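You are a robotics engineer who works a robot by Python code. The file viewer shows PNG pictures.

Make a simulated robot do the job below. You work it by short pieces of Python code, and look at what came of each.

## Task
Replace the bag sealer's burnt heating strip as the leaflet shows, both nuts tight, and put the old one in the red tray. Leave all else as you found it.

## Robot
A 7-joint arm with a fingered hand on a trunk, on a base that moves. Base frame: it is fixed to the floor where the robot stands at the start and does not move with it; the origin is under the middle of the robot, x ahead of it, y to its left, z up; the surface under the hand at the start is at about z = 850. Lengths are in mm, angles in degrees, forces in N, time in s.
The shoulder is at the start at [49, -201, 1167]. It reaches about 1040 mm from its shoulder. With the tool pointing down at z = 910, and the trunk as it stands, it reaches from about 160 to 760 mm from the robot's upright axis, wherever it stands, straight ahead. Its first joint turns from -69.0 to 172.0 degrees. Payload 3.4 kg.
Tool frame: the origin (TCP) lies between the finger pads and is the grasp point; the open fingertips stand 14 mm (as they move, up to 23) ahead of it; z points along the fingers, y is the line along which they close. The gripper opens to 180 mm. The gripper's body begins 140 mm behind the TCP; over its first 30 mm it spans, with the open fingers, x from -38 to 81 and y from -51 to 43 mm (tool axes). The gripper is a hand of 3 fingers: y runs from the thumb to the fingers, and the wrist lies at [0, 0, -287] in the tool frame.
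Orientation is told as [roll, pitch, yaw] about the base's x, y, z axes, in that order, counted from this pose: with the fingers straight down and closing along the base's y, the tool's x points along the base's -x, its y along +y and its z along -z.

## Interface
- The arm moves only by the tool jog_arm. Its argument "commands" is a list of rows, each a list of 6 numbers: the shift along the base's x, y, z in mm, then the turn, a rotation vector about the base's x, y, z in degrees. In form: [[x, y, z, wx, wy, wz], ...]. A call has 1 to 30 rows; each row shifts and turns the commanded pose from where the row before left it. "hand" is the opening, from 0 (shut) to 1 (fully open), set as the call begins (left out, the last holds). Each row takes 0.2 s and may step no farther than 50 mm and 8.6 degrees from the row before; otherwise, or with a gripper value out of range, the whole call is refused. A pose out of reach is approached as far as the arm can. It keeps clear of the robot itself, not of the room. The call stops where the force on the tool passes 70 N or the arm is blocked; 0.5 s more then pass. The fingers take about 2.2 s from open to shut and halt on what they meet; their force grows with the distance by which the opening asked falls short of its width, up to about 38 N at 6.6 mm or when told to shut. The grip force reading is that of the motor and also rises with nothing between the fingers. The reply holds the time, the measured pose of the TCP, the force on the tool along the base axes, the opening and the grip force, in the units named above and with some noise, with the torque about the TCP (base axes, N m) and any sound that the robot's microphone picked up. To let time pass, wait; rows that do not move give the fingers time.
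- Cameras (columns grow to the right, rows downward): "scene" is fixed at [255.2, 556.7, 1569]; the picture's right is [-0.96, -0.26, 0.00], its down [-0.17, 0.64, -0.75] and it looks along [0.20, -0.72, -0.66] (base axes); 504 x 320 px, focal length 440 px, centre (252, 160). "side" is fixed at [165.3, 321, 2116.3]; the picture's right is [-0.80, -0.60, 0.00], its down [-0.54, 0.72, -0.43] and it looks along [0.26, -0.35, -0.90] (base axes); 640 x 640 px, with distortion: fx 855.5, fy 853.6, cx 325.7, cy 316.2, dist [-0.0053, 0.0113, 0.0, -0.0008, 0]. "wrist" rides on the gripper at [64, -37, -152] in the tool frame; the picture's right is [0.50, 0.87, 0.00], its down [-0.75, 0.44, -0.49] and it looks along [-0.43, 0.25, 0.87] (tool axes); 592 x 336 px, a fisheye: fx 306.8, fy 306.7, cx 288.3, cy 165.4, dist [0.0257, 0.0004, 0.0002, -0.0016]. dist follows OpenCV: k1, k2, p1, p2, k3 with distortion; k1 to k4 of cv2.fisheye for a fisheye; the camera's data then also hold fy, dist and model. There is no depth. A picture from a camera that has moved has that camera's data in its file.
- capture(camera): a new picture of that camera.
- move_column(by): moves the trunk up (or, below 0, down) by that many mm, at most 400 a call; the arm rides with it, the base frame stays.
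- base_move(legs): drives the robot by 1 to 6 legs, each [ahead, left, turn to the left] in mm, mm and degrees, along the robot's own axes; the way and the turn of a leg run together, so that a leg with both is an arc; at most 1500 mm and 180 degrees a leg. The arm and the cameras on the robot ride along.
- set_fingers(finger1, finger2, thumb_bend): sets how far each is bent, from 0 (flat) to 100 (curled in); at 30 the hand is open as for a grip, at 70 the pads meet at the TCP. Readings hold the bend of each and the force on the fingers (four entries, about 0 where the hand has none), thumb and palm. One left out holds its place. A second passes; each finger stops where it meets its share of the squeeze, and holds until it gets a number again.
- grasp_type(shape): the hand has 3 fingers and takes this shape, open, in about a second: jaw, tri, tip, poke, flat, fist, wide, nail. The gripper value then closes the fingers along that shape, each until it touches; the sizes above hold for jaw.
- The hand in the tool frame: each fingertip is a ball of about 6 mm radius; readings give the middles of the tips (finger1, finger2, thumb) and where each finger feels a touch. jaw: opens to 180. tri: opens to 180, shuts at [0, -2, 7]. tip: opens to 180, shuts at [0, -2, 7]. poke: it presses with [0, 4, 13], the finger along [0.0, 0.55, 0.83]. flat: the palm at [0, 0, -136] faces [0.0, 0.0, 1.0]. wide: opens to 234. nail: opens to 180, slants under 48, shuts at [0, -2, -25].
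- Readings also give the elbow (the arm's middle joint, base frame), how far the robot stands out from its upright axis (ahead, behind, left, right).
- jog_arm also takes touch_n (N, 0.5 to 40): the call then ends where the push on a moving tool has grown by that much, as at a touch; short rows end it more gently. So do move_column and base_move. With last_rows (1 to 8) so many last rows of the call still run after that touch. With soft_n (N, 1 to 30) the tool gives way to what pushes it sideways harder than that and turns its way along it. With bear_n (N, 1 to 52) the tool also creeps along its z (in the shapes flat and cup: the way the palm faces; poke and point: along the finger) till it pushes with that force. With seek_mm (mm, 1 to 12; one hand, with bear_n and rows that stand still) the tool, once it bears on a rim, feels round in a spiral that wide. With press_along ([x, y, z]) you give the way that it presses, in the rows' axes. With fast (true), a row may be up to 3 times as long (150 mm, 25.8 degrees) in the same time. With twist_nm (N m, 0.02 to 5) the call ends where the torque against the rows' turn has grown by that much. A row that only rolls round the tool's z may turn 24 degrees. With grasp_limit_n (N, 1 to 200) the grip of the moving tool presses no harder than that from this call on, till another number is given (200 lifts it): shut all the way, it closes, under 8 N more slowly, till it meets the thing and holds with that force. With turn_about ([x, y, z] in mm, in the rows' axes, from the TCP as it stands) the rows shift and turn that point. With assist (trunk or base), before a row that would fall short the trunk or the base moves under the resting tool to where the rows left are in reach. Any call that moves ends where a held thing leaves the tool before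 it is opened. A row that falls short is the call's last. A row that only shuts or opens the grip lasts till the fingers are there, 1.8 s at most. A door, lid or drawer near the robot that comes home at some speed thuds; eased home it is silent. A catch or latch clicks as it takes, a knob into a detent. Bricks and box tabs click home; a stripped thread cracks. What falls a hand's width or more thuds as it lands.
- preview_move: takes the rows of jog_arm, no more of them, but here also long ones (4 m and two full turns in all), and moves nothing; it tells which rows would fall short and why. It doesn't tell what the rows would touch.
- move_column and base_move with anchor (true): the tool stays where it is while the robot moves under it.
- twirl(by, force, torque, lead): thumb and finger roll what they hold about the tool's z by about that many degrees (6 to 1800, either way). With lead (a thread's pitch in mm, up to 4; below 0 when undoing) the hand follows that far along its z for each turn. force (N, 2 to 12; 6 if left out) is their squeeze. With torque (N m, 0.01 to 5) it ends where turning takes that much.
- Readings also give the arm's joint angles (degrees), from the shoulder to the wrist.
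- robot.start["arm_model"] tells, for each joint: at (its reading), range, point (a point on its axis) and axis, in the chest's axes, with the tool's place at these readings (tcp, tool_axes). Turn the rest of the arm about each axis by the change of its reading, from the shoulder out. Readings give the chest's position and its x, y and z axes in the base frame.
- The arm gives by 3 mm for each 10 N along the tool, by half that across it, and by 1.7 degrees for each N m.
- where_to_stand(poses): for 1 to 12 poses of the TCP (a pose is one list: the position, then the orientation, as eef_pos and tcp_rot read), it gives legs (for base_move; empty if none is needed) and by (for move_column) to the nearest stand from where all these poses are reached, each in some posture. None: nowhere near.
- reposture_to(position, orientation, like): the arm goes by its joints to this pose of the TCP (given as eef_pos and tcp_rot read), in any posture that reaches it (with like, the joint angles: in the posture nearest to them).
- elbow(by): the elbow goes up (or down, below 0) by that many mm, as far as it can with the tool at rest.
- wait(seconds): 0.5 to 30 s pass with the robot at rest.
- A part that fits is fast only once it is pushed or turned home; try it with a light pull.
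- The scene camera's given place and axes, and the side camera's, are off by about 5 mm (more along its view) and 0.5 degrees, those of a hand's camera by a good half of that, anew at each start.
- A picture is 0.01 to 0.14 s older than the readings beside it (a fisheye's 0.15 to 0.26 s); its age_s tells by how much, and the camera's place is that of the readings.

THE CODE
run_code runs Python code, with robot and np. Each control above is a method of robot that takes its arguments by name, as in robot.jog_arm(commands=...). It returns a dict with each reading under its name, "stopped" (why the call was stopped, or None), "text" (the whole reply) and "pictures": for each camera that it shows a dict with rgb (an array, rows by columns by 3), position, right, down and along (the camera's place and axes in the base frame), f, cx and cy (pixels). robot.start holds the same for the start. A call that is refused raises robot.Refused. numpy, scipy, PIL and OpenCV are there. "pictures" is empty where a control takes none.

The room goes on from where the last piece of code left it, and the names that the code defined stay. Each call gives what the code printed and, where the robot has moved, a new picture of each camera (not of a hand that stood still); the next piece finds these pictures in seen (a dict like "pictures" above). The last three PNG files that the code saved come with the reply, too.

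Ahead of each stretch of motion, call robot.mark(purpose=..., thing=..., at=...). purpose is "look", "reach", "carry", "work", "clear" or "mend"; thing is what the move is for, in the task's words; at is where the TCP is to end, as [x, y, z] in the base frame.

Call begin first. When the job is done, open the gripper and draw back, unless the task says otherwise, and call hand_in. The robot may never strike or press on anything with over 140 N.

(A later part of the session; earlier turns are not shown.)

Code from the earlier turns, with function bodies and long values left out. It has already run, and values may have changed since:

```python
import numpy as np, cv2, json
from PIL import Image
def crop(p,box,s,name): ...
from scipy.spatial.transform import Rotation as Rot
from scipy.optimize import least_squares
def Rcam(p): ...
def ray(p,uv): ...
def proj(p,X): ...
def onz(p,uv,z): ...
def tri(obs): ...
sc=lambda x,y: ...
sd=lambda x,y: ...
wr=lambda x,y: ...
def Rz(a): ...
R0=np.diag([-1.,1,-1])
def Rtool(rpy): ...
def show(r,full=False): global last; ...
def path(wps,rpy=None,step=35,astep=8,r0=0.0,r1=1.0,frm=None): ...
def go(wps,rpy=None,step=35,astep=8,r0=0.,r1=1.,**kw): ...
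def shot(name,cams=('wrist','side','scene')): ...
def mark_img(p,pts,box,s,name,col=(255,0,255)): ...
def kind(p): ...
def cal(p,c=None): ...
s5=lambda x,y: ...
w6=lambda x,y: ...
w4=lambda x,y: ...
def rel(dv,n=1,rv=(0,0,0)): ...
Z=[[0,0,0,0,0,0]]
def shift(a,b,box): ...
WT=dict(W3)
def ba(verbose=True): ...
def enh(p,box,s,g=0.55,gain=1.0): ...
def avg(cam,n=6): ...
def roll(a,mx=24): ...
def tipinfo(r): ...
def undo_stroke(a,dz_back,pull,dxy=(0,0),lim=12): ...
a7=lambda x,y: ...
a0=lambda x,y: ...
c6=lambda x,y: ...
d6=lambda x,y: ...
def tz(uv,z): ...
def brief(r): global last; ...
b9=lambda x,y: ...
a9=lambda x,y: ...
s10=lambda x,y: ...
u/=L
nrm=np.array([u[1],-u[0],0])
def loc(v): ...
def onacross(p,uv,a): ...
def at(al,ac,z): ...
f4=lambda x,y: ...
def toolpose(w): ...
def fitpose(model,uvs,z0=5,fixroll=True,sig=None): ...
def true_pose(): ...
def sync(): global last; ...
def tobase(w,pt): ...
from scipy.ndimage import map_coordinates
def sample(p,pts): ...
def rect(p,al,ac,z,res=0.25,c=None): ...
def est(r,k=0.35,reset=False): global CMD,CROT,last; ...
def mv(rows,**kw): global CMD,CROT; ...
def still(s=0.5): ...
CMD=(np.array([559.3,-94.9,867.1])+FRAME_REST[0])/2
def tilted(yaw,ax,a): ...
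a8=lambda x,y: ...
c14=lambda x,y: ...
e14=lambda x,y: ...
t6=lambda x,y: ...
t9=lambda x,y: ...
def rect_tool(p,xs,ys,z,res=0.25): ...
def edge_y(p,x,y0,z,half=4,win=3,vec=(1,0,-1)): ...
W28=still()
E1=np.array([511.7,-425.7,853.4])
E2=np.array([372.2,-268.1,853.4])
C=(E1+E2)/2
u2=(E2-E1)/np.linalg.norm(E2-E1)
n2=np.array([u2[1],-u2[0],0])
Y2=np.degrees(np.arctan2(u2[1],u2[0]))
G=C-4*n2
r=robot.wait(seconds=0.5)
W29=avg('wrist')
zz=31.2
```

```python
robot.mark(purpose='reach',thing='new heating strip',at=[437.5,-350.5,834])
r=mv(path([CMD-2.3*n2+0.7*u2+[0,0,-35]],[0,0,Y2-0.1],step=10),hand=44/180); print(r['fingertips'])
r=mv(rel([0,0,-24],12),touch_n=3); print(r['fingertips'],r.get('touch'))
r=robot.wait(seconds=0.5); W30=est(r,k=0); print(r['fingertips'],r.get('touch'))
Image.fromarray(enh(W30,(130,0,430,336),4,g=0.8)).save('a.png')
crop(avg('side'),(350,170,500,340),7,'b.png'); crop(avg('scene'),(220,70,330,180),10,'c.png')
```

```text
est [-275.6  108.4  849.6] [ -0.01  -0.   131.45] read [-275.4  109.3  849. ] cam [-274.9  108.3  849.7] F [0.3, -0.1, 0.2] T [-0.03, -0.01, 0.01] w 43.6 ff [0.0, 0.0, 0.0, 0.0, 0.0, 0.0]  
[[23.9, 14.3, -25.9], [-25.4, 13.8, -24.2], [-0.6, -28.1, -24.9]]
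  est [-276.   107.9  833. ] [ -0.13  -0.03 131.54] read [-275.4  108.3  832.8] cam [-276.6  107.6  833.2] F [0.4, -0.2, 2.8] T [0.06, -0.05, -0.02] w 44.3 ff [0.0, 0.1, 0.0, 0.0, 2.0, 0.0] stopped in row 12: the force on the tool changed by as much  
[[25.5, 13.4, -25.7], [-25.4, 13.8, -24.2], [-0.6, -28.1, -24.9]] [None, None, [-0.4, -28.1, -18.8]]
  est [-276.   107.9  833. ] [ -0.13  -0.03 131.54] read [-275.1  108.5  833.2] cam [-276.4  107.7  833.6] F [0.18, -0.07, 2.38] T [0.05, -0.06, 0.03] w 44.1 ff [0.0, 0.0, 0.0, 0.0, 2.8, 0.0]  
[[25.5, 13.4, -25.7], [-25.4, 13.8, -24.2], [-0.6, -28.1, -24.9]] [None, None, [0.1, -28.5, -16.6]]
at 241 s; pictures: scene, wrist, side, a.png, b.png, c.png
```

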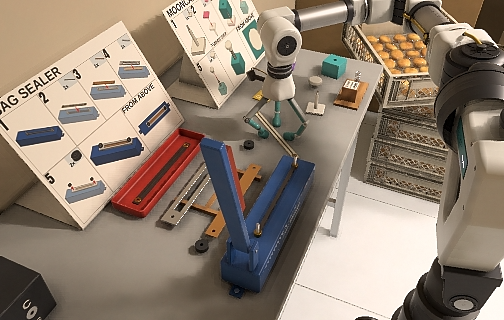

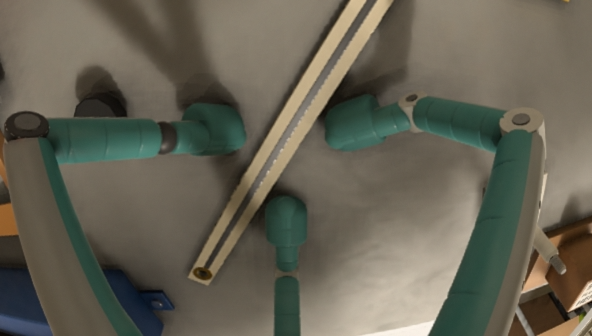

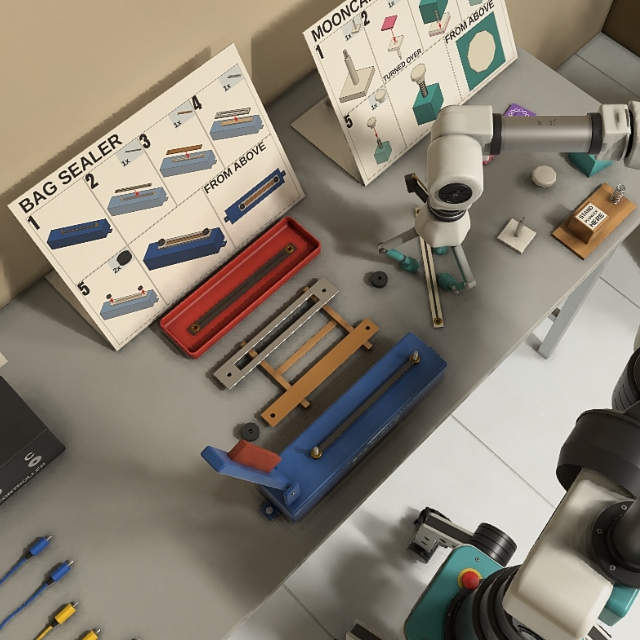

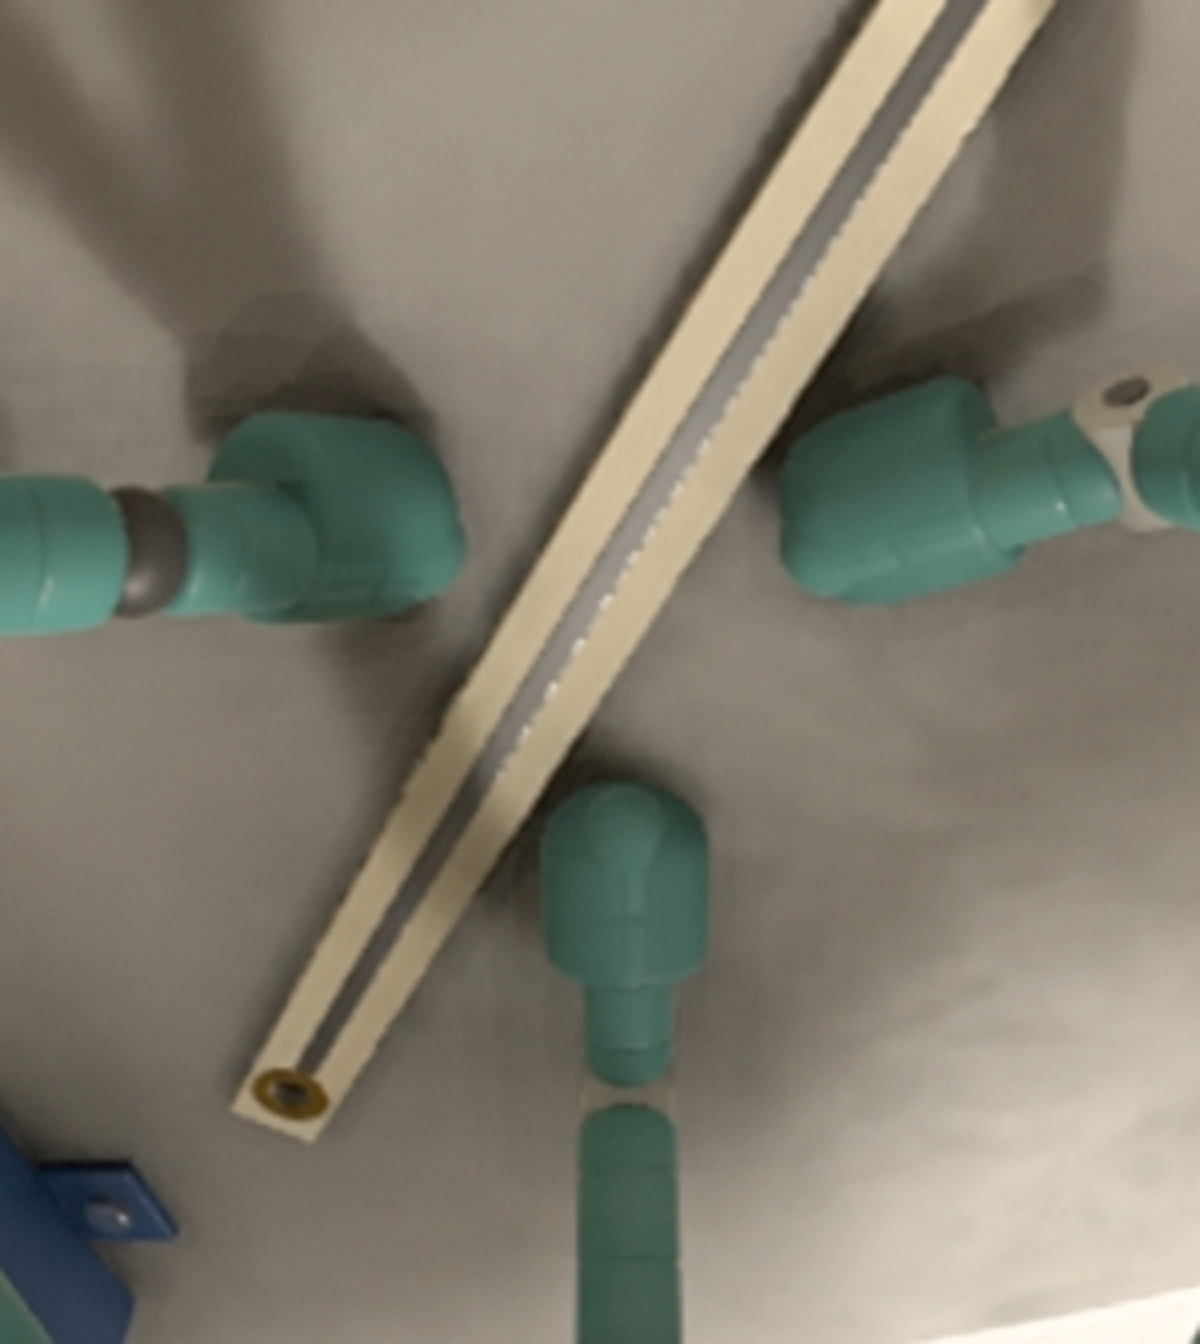

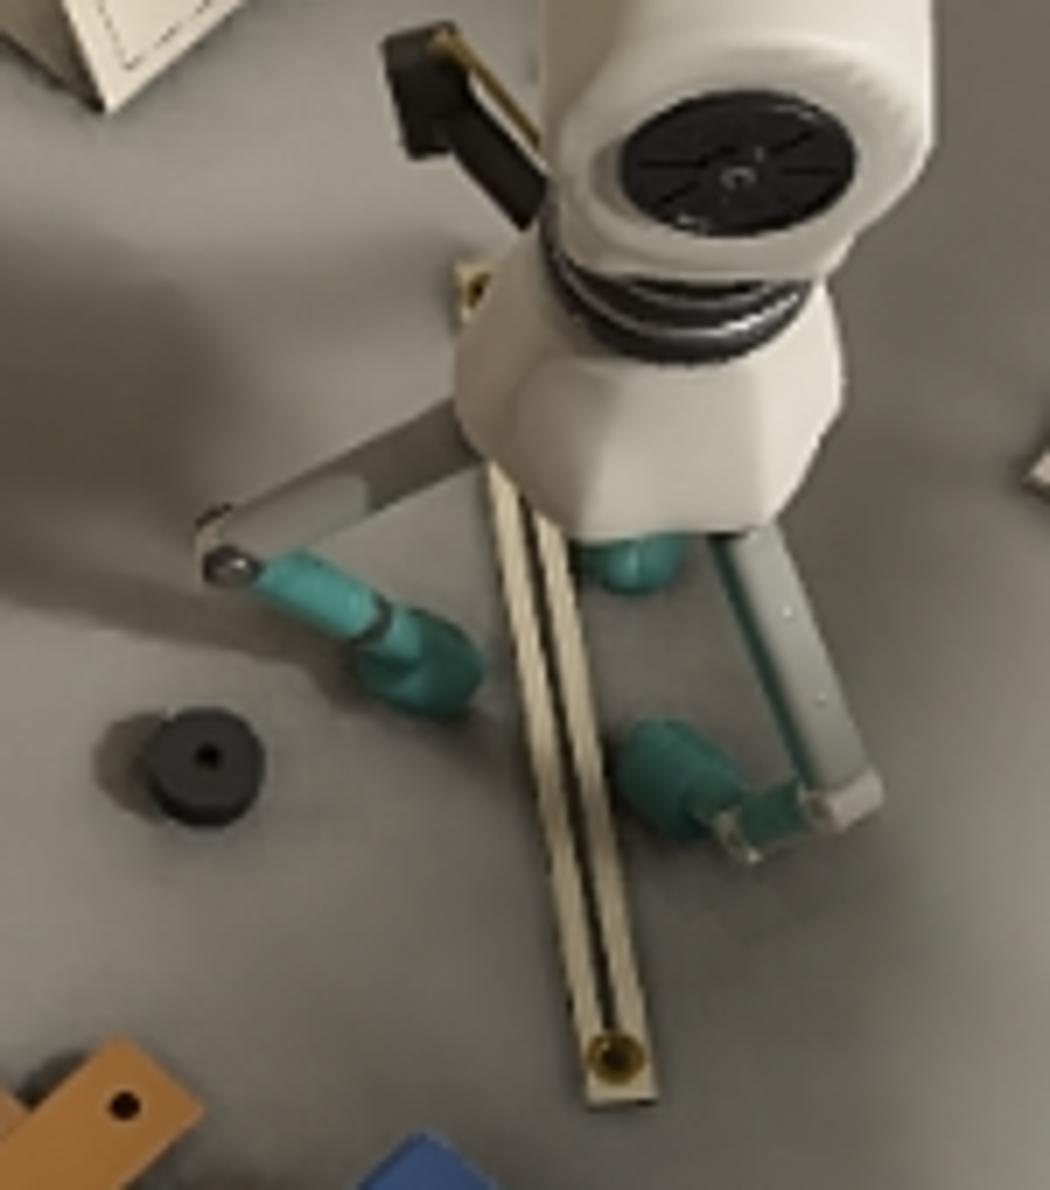

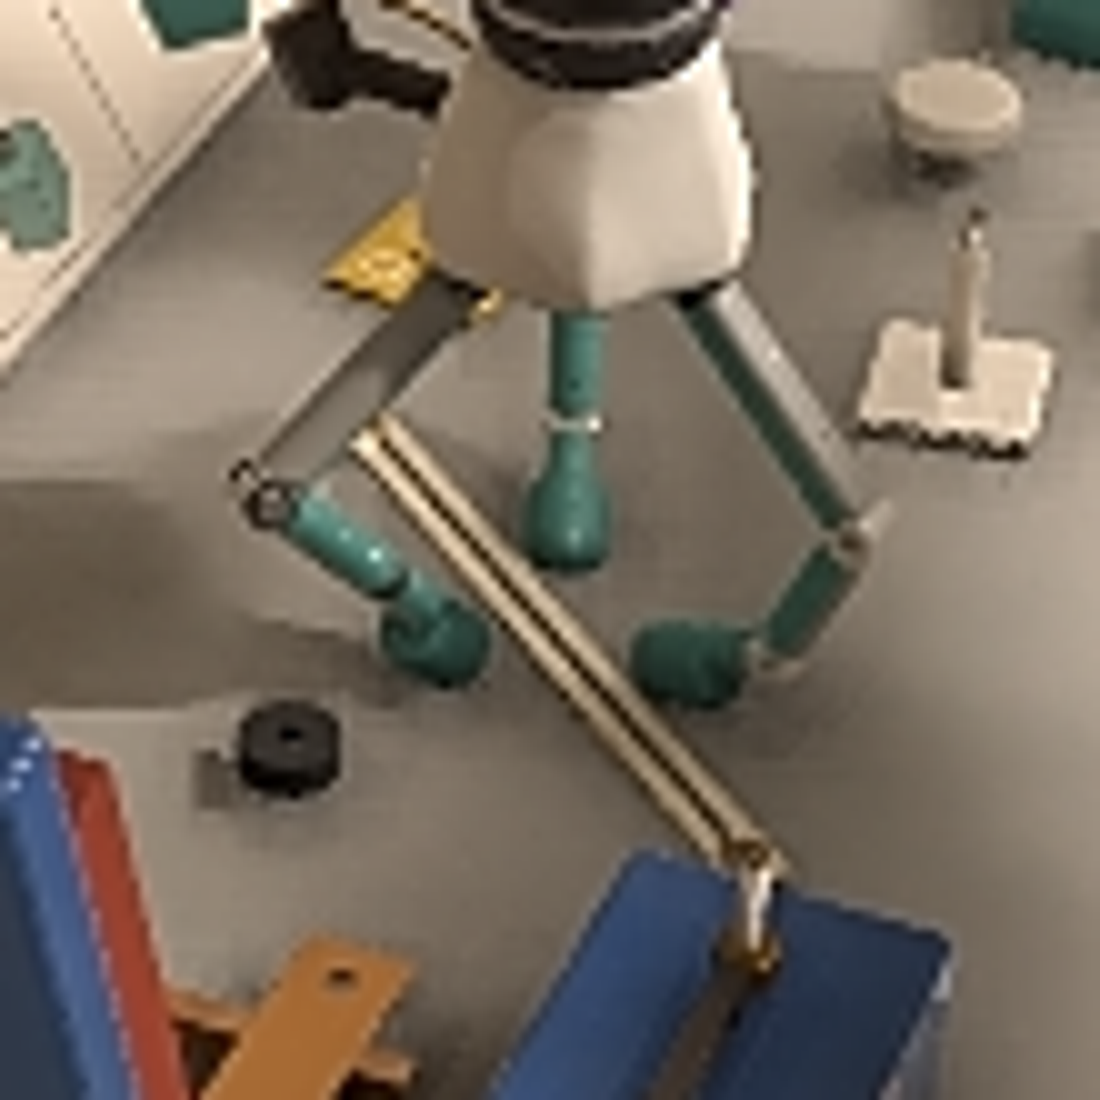

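```python
r=robot.jog_arm(commands=rel([0,0,0],2,-0.8*u2)+Z*3,bear_n=4); W31=est(r,reset=True); print(r['fingertips'],r.get('touch')); print(r['text'])
```

```text
est [-275.5  108.   831.9] [ -0.79   0.09 131.5 ] read [-275.5  108.3  832.6] cam [-275.5  107.7  831.2] F [0.43, 0.53, 2.76] T [0.07, -0.04, 0.0] w 44.5 ff [0.6, 0.7, 0.0, 0.0, 2.7, 0.1]  
[[25.5, 13.4, -25.7], [-25.4, 13.8, -24.2], [-0.1, -28.5, -24.1]] [[19.4, 16.2, -18.9], [-20.2, 14.4, -18.5], [-0.8, -28.1, -18.9]]
time_s: 241.7
eef_pos: [437.4, -350.4, 832.6]
tcp_rot: [-0.8, 0.1, 131.5]
force: [-1.0, -0.1, 3.6]
mean force: [0.43, 0.53, 2.76]
ft_torque: [0.07, -0.04, 0.0]
width: 44.5
gripper_force: 0.1
shape: nail
bend: [65.0, 65.0, 48.0]
finger forces: [0.6, 0.7, 0.0, 0.0, 2.7, 0.1]
fingertips: [[25.5, 13.4, -25.7], [-25.4, 13.8, -24.2], [-0.1, -28.5, -24.1]]
touch: [[19.4, 16.2, -18.9], [-20.2, 14.4, -18.5], [-0.8, -28.1, -18.9]]
joint angles: [90.1, 78.8, -89.4, 112.5, -93.4, 85.1, -7.7]
elbow: [155.4, -572.8, 1151.3]
joints allow a turn about the tool's z of: [180.0, -160.0]
trunk travel left (down, up): [-269.0, 273.0]
robot x, y, heading: [1.4, -0.4, -0.0]
stands out: [531.0, 255.0, 238.0, 650.0]
chest position: [33.0, -6.5, 1161.7]
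chest axes: [[0.9945, 0.0006, -0.1044], [0.0, 1.0, 0.0054], [0.1044, -0.0054, 0.9945]]
at 242 s; pictures: scene, wrist, side
```

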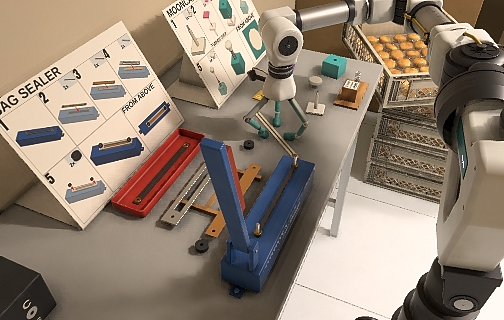

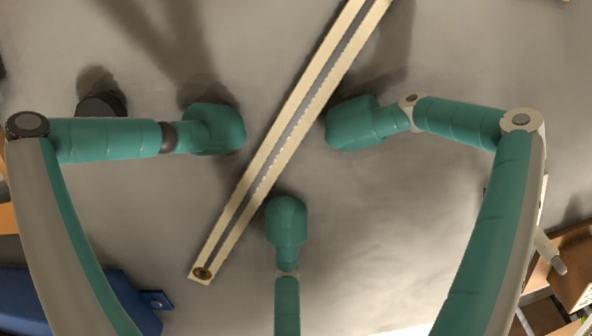

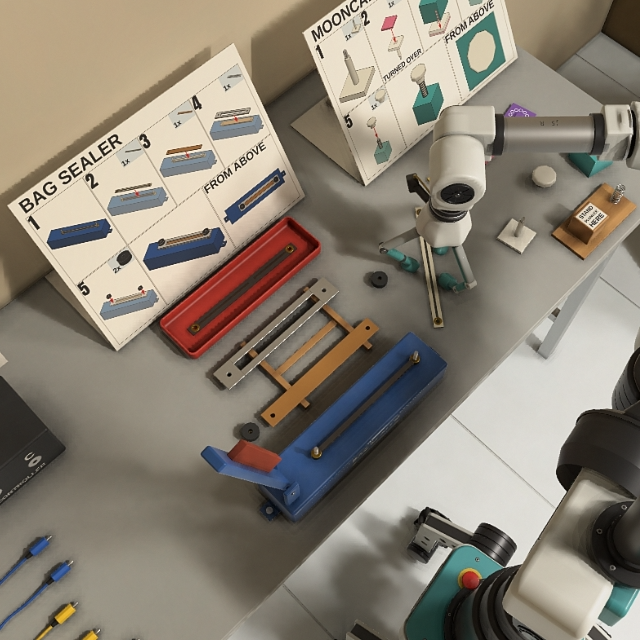

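```python
r=robot.jog_arm(commands=Z*12,hand=0,grasp_limit_n=5,bear_n=3); W31=est(r,reset=True); print(r['time_s'],r['fingertips'],r.get('touch'),r['gripper_force'],r['bend'])
Image.fromarray(enh(W31,(130,0,430,336),4,g=0.8)).save('a.png')
crop(avg('side'),(350,170,500,340),7,'b.png'); crop(avg('scene'),(220,70,330,180),10,'c.png')
```

```text
est [-275.   107.9  832.1] [ -0.8   0.1 131.5] read [-275.   108.1  832.8] cam [-275.   107.6  831.4] F [-0.09, 0.08, 3.21] T [0.06, -0.06, -0.02] w 16.9 ff [1.9, 3.8, 0.0, 0.1, 7.4, 0.0]  
244.3 [[9.8, 5.7, -26.8], [-5.9, 5.9, -26.6], [-0.6, -15.3, -27.0]] [[7.0, 0.8, -20.5], [-3.7, 0.8, -19.5], [0.3, -15.4, -20.6]] 5.7 [73.0, 74.0, 48.0]
at 244 s; pictures: scene, wrist, side, a.png, b.png, c.png
```

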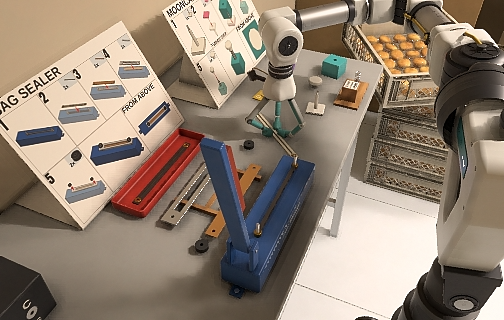

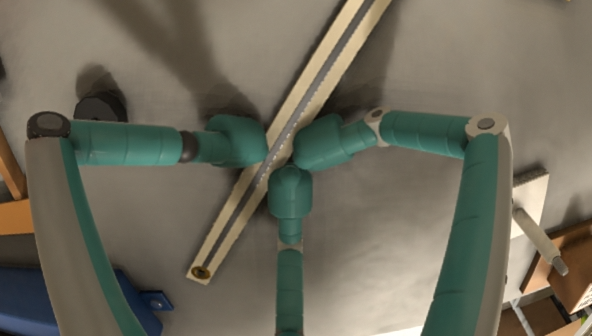

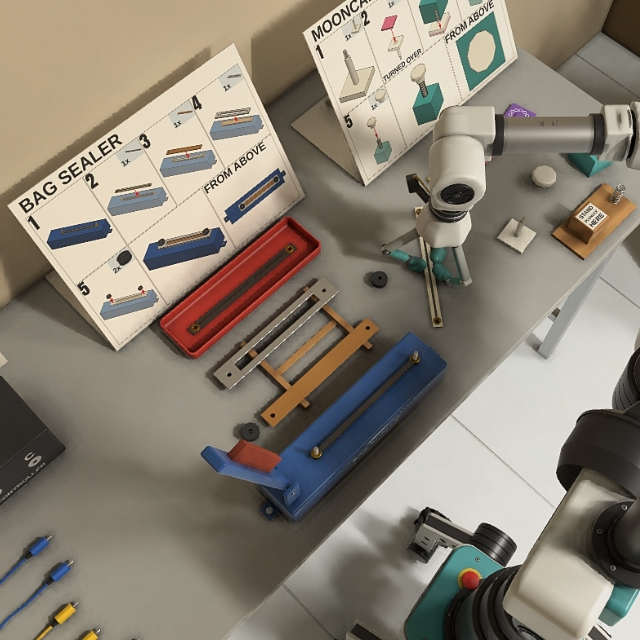

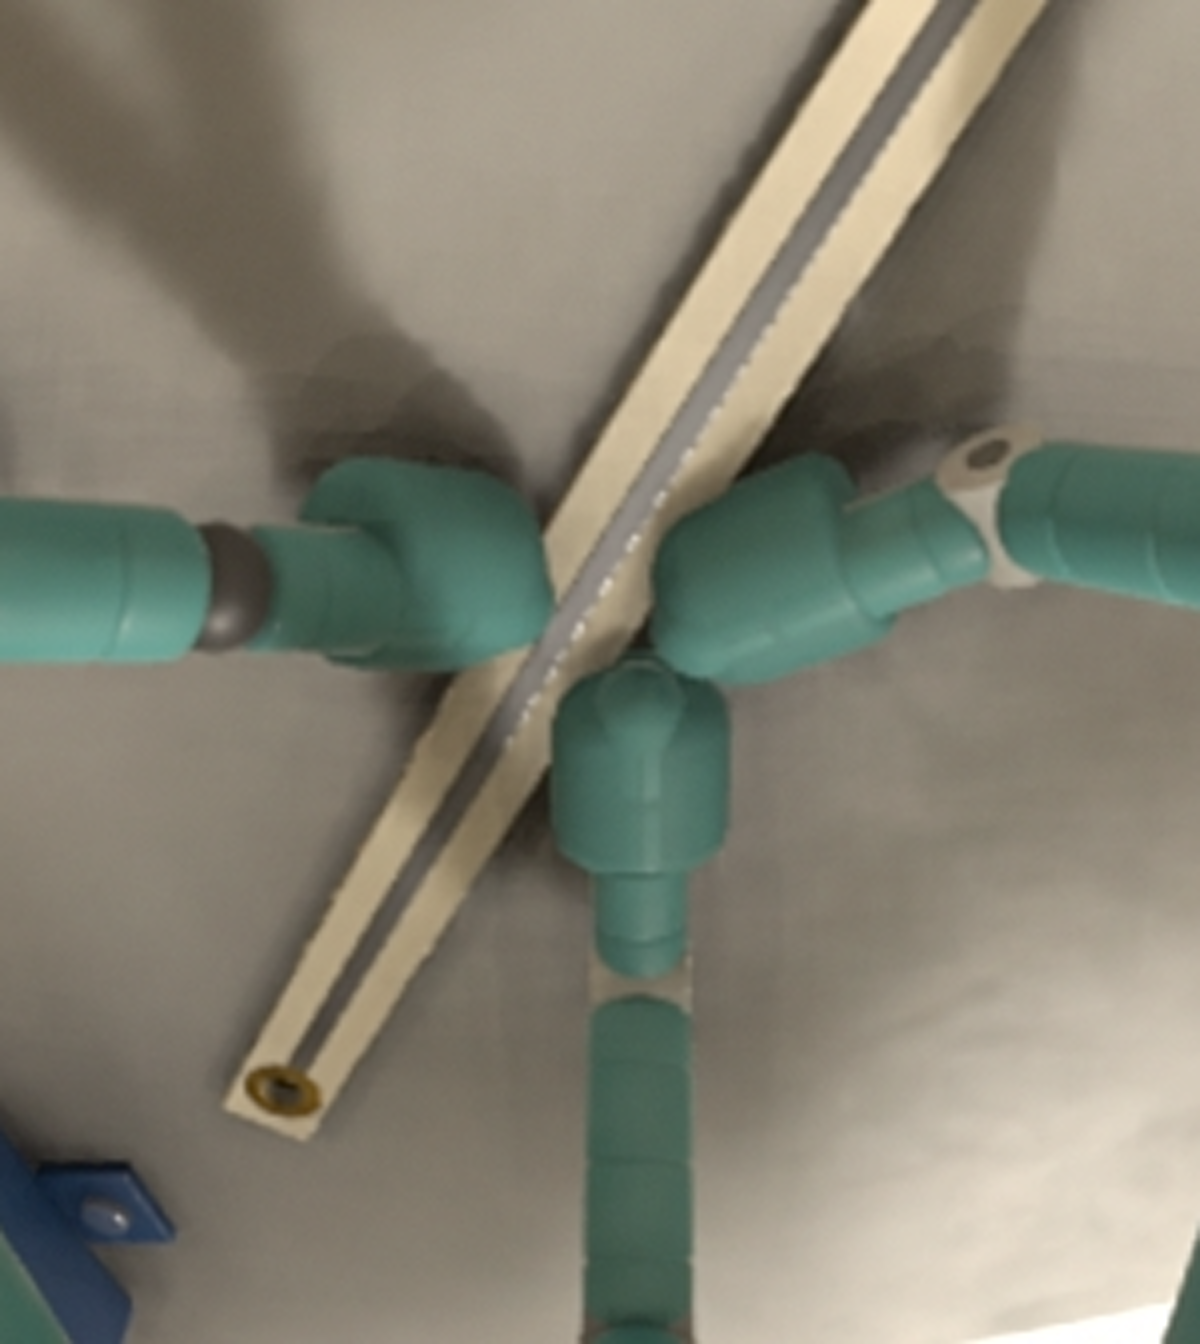

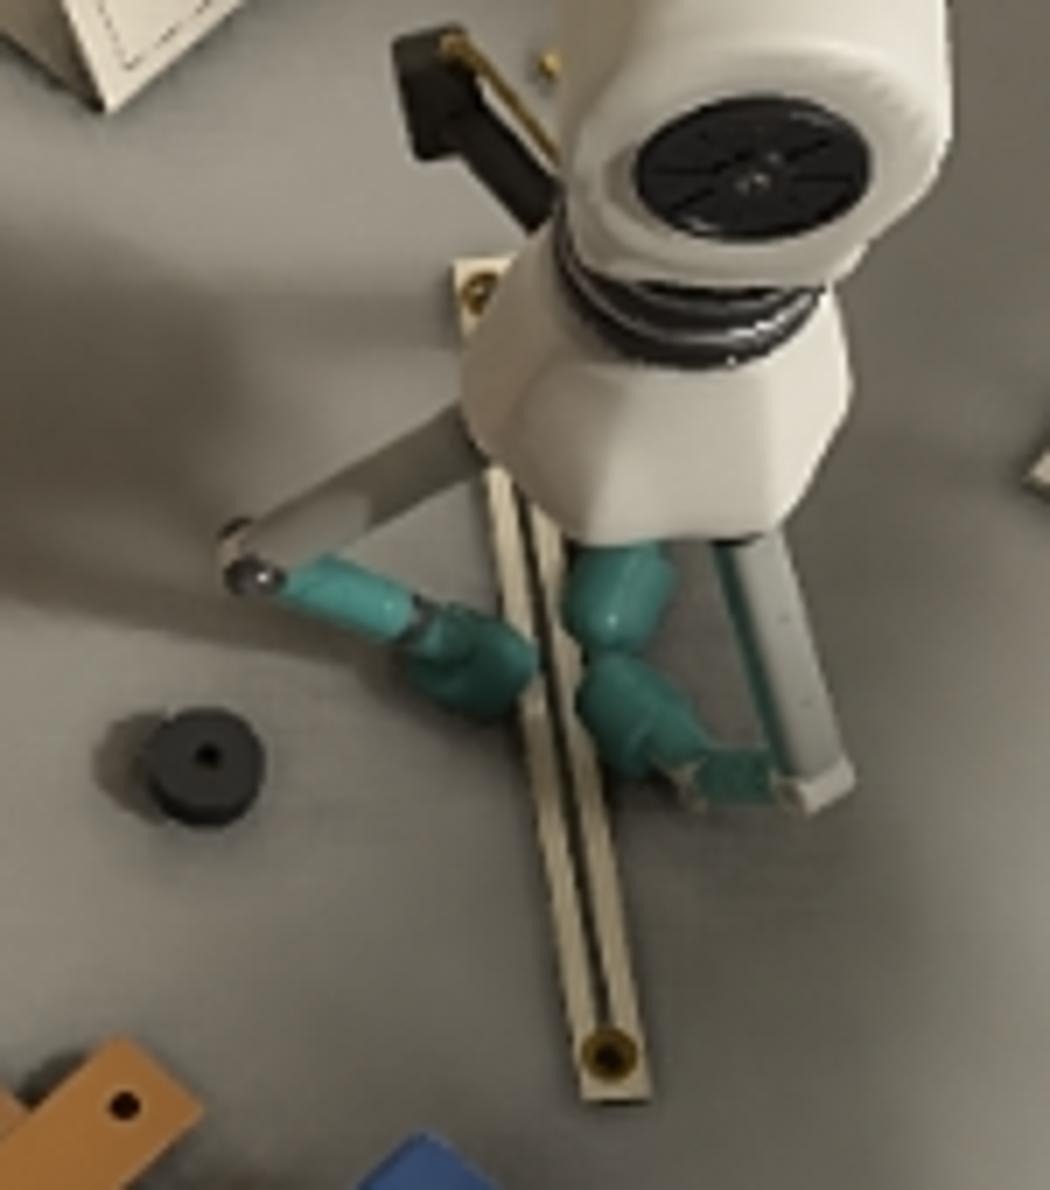

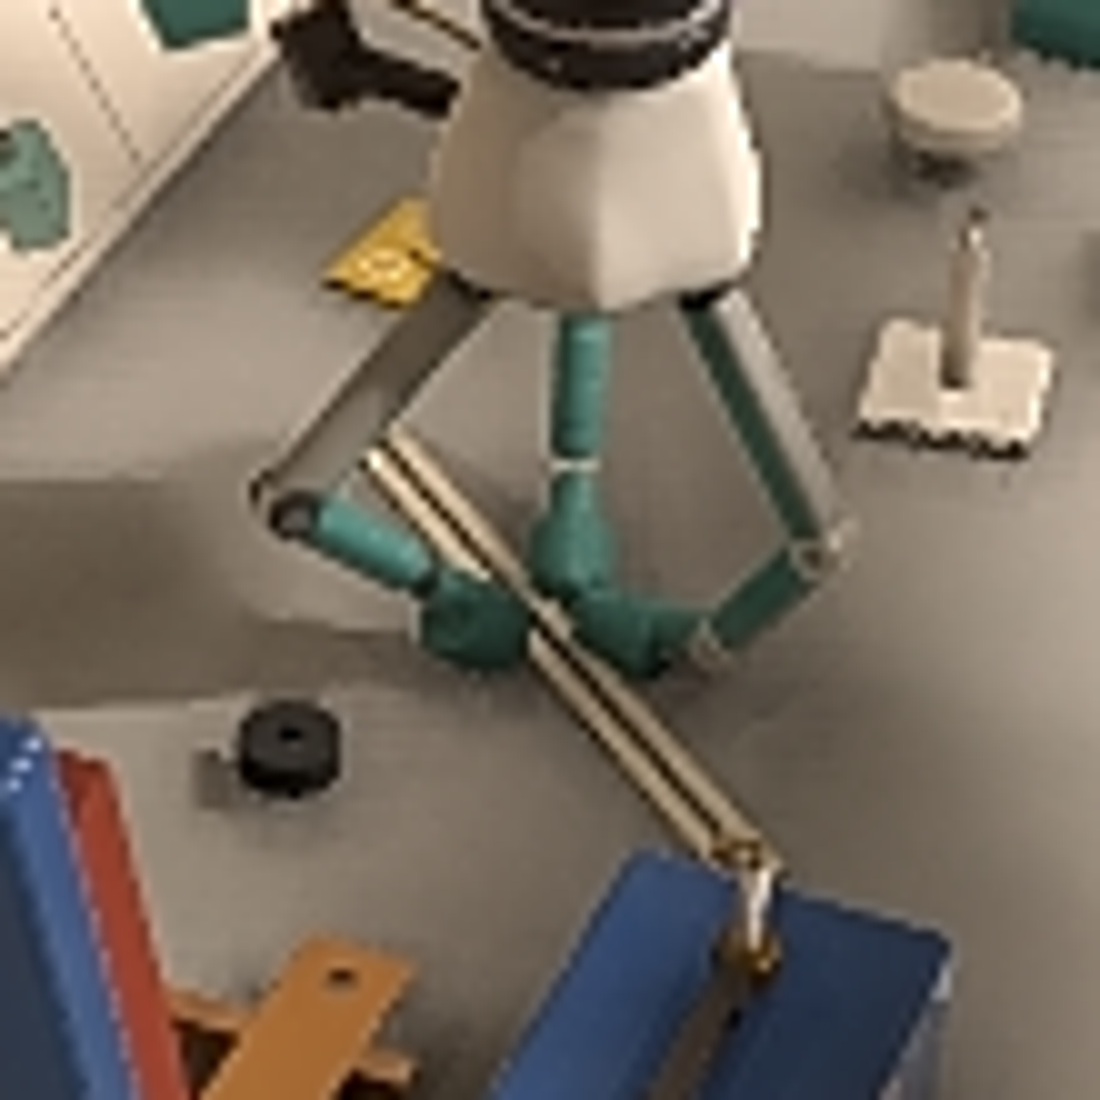

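```python
robot.mark(purpose='carry',thing='new heating strip',at=at(0,-7,905).round(1).tolist())
r=mv(rel([0,0,24],3)+Z*3); print(r['fingertips'],r.get('touch'),r['gripper_force'])
W32=true_pose()[2]
Image.fromarray(enh(W32,(130,0,430,336),4,g=0.8)).save('a.png')
crop(avg('side'),(350,170,500,340),7,'b.png'); crop(avg('scene'),(220,70,330,180),10,'c.png')
```

```text
est [-275.5  107.5  855.7] [ -0.74   0.14 131.53] read [-276.4  107.6  855.1] cam [-276.4  106.1  855. ] F [0.09, -0.24, -0.11] T [0.0, -0.01, 0.03] w 15.5 ff [1.2, 2.5, 0.0, 0.0, 4.1, 0.0]  
[[7.7, 5.2, -28.1], [-4.8, 5.3, -27.4], [0.1, -16.6, -24.3]] [[5.6, -0.1, -21.7], [-2.8, 0.4, -21.2], [1.3, -16.1, -19.6]] 5.2
at 246 s; pictures: scene, wrist, side, a.png, b.png, c.png
```

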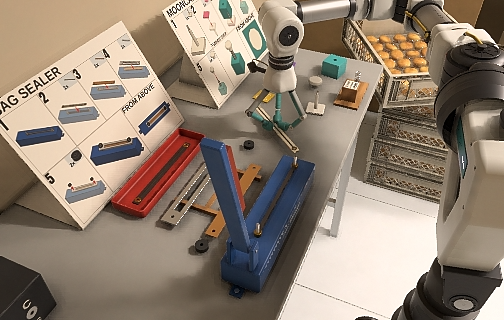

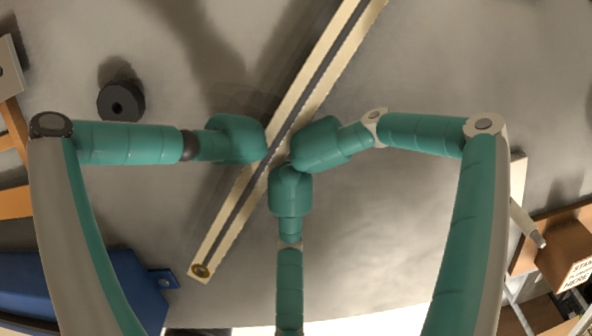

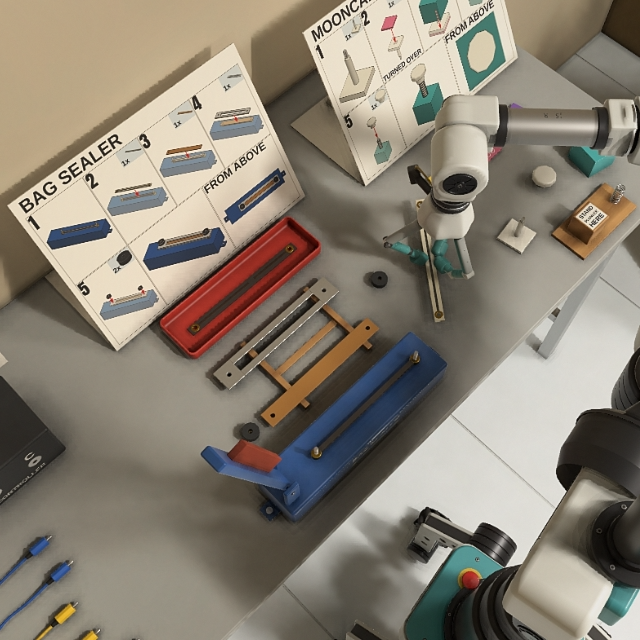

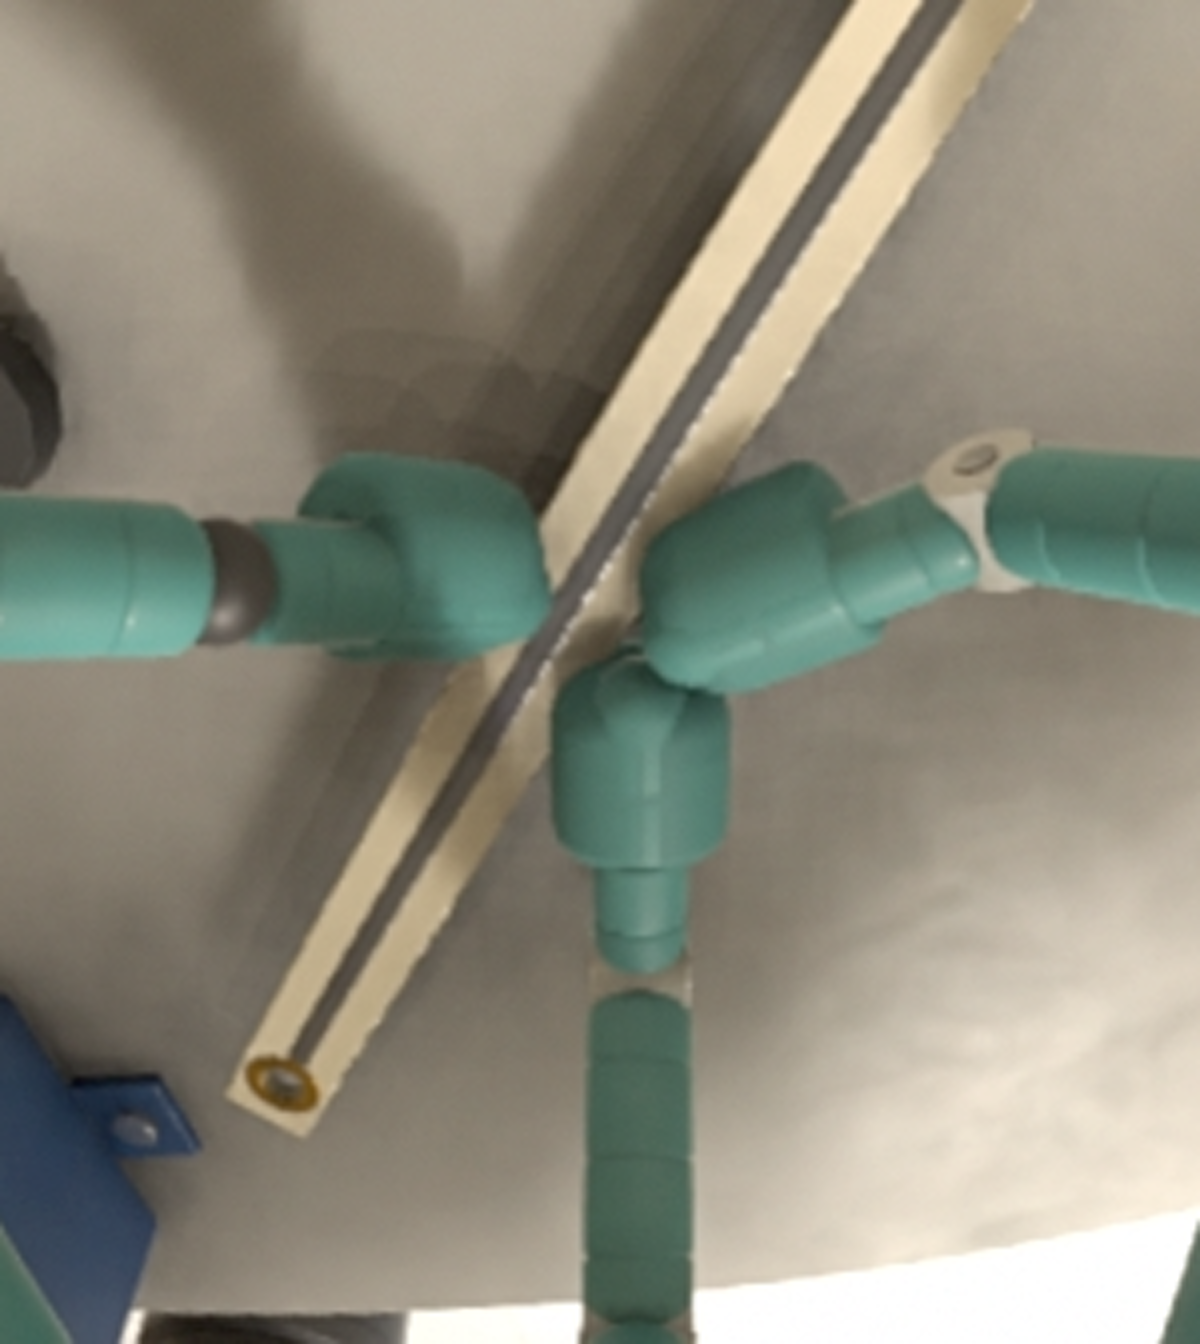

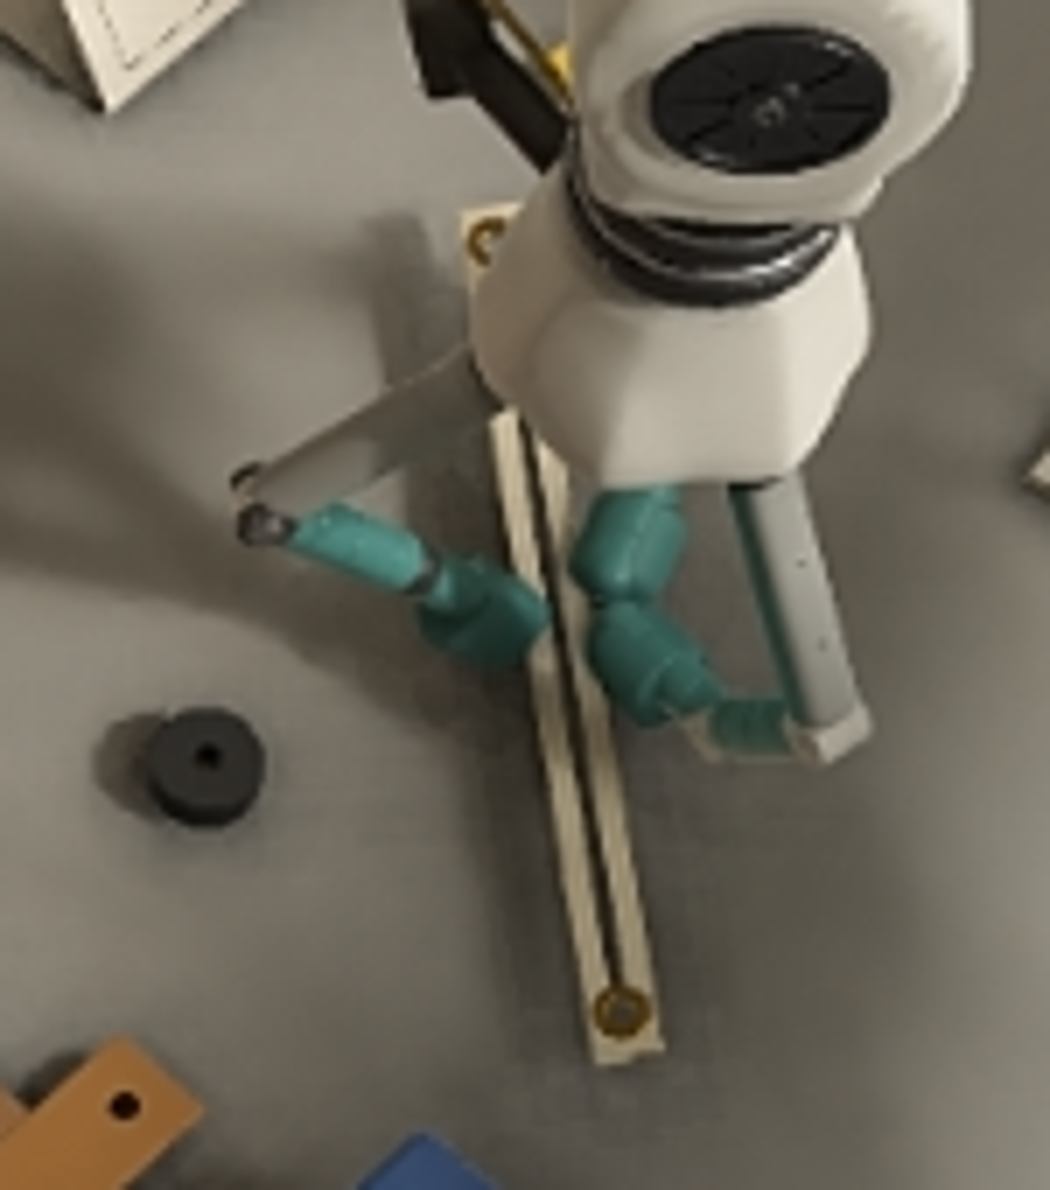

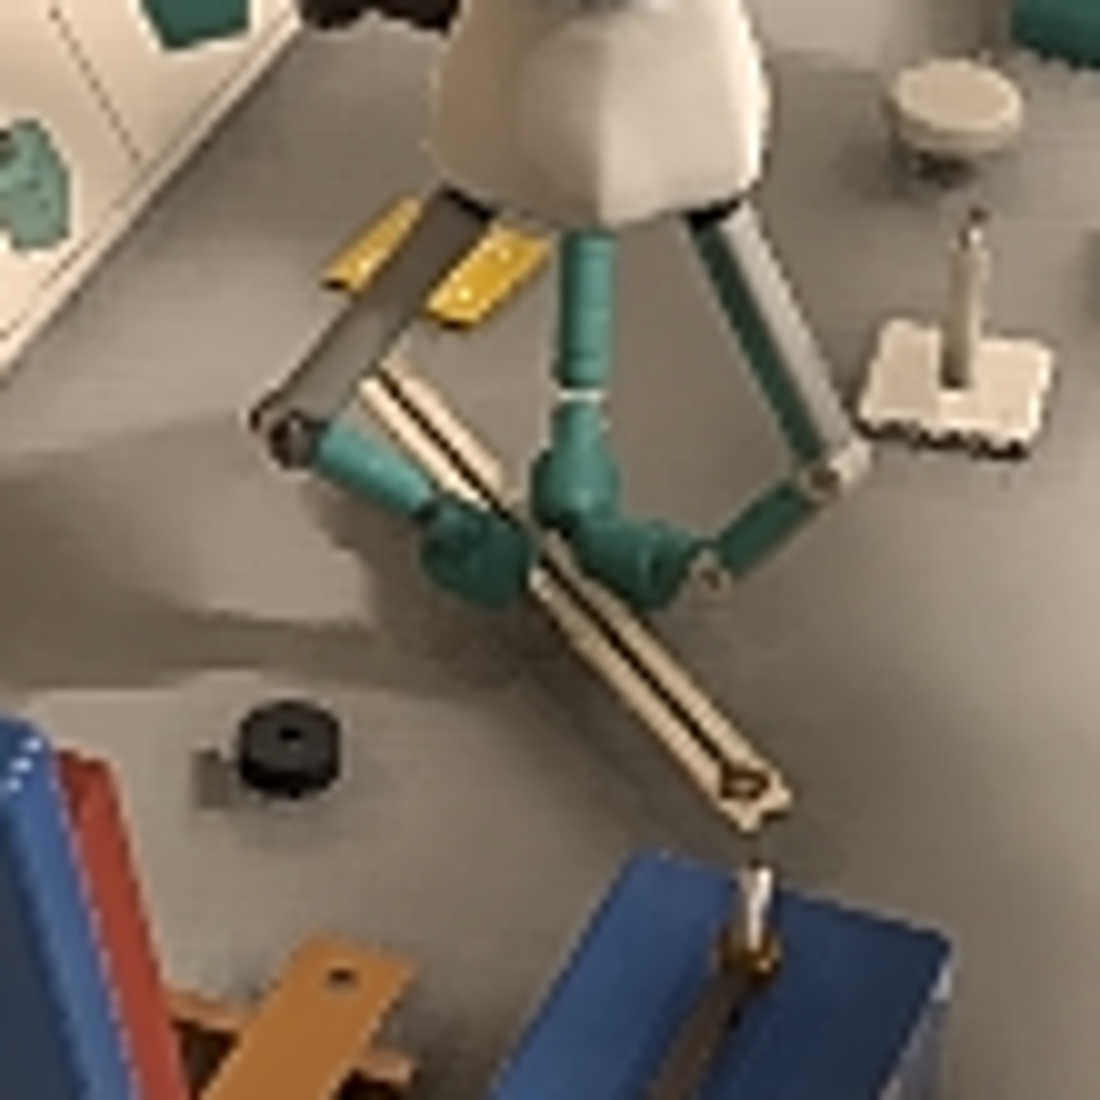

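```python
RB=np.diag([-1.,-1,-1])
def part_pts(x,m): return Rot.from_rotvec(x[3:],degrees=True).apply(np.atleast_2d(np.array(m,float))@RB)+x[:3]
def find_edge(p,c,P0,P1,N,vec,sign,win=2.5,n=7):
    """sub-pixel edge near the 3D segment P0..P1, searched along the 3D direction N; returns (pixel, strength)"""
    ts=np.linspace(0,1,n); ss=np.arange(-win,win+1e-6,0.1)
    pts=(P0[None,None]+ts[:,None,None]*(P1-P0)[None,None]+ss[None,:,None]*N[None,None]).reshape(-1,3)
    q=proj(c,pts)-0.5; H,Wd=p['rgb'].shape[:2]
    if q.min()<0 or q[:,0].max()>Wd-1 or q[:,1].max()>H-1: return None
    im=p['rgb'].astype(np.float32)@np.array(vec,np.float32)
    pr=map_coordinates(im,[q[:,1],q[:,0]],order=1).reshape(n,-1).mean(0)
    g=sign*np.gradient(cv2.GaussianBlur(pr[:,None],(1,0),0,sigmaY=2)[:,0]); k=g[2:-2].argmax()+2
    if g[k]<=0: return None
    lo=k; hi=k
    while lo>0 and g[lo-1]>0.45*g[k]: lo-=1
    while hi<len(g)-1 and g[hi+1]>0.45*g[k]: hi+=1
    wgt=g[lo:hi+1]-0.45*g[k]; s=(ss[lo:hi+1]*wgt).sum()/wgt.sum()
    return proj(c,(P0+P1)/2+s*N),g[lo:hi+1].sum()
def line_res(c,A,B,uv):
    a,b=proj(c,np.array([A,B])); t=(b-a)/np.linalg.norm(b-a); return (uv-a)@np.array([-t[1],t[0]])
def fit_part(p,x0,hw,hl,als,pts,vec=(1,1,0),zprior=None,it=3,verbose=True,end=True):
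    c=cal(WT); x=np.array(x0,float)
    for k in range(it):
        E=[]
        segs=[((a-4,s*hw,0),(a+4,s*hw,0),(0,s,0)) for a in als for s in (1,-1)]
        if end: segs+=[((hl,b-2,0),(hl,b+2,0),(1,0,0)) for b in (-0.55*hw,0.55*hw)]
        for A,B,N in segs:
            Pa,Pb=part_pts(x,[A,B]); Nn=part_pts(x,[N])[0]-x[:3]
            e=find_edge(p,c,Pa,Pb,Nn,vec,-1,win=2.5 if k==0 else 1.6)
            if e is not None: E.append((A,B,e[0]))
        def f(x):
            r=[line_res(c,*part_pts(x,[A,B]),uv)/0.25 for A,B,uv in E]
            for m,uv,s in pts: r+=list((proj(c,part_pts(x,[m]))-uv)/s)
            if zprior: r.append((x[2]-zprior[0])/zprior[1])
            return np.array(r+[x[3]/20])
        o=least_squares(f,x,loss='soft_l1'); x=o.x
    if verbose: print('part',x.round(2),'+-',np.sqrt(np.diag(np.linalg.inv(o.jac.T@o.jac))).round(2),'res',(o.fun*0.25).round(1))
    return x
W32=avg('wrist')
SAL=[-70,-55,-42,-30,40,55,70,85,95]
# the same fit on the strip as it lay on the table, for its true size
x30=fit_part(W30,[0,-6,-20.4,0,0,0],8,115.5,SAL,[((105,0,0),f4(290,1094),0.4)],zprior=(-20.4,0.5))
x32=fit_part(W32,[0,-8,-22,-8,0,0],8,115.5,SAL,[((105,0,0),f4(283,1083),0.4),((115.5,8,0),f4(226,1095),.6),((115.5,-8,0),f4(306,1139),.6)],zprior=(-22.2,0.7))
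print(part_pts(x32,[(105,0,0),(-105,0,0),(0,8,0),(0,-8,0)]))
```

```text
part [ -2.62  -5.39 -20.55  -1.35   0.26  -0.2 ] +- [1.53 0.11 0.49 1.38 0.52 0.11] res [ 0.  -0.   0.  -0.1  0.  -0.1  0.   0.   0.1  0.1 -0.   0.1  0.  -0.1 -0.  -0.1 -0.1 -0.   0.  -0.2  0.   0.3 -0.1 -0. ]
part [  1.56  -7.78 -21.62  -8.41  -0.06  -0.21] +- [1.56 0.11 0.56 1.77 0.55 0.07] res [-0.1  0.2 -0.  -0.2  0.  -0.1  0.1  0.3 -0.   0.3 -0.1 -0.2 -0.  -0.  -0.   0.1 -0.1  0.2 -0.1 -0.1  0.   0.3 -0.2  0.1 -0.1 -0.1  0.2 -0.1]
[[-103.44   -7.39  -21.77]
 [ 106.56   -8.16  -21.48]
 [   1.53  -15.69  -20.45]
 [   1.59    0.14  -22.8 ]]
at 246 s; pictures: none, as the robot has not moved
```

```python
Mb=np.c_[u,nrm,[0,0,1]]
def tool_for(x,C0):
    R=Mb@RB@Rot.from_rotvec(x[3:],degrees=True).as_matrix().T
    return np.array(C0)-R@x[:3], Rot.from_matrix(R@R0).as_euler('xyz',degrees=True)
xs=x32.copy(); xs[0]=0.0; xs[3]=-7.5; xs[4]=0
G,e=tool_for(xs,at(0,0,953)); print(G,loc(G),e)
robot.mark(purpose='carry',thing='new heating strip',at=tool_for(xs,at(0,0,922.5))[0].round(1).tolist())
r=mv(path([[CMD[0],CMD[1],925],[415,-280,950],[G[0],G[1],952],G],e,step=22,astep=4,r0=0.2,r1=0.85)); print(r['fingertips'],r.get('touch'))
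W33=still(); W33=avg('wrist'); D9=avg('side',10); S9=avg('scene',10)
Image.fromarray(enh(W33,(130,0,430,336),4,g=0.8)).save('a.png')
crop(D9,(290,300,470,480),6,'b.png');crop(S9,(230,140,330,250),10,'c.png')
```

```text
[366.67 -61.09 930.55] [  0.   -4.9 930.5] [-7.5  -0.01 81.19]
  est [  0.2  -4.8 930.2] [-7.41 -0.01 81.19] read [ -0.5  -5.3 929.4] cam [  1.2  -3.8 929.8] F [0.3, -0.5, -0.1] T [-0.02, 0.0, -0.01] w 15.4 ff [1.1, 2.5, 0.0, 0.0, 3.8, 0.1]  
[[7.1, 5.4, -27.6], [-4.8, 5.3, -27.4], [0.1, -16.6, -24.3]] [[5.0, -0.1, -21.8], [-3.1, -0.7, -20.5], [0.7, -16.7, -19.1]]
  est [  0.2  -4.8 930.2] [-7.41 -0.01 81.19] read [ -0.4  -5.4 929.2] cam [  1.4  -3.8 929.5] F [-0.13, 0.44, -0.34] T [0.01, 0.05, -0.02] w 15.4 ff [1.1, 2.4, 0.0, 0.1, 3.7, 0.0]
at 251 s; pictures: scene, wrist, side, a.png, b.png, c.png
```

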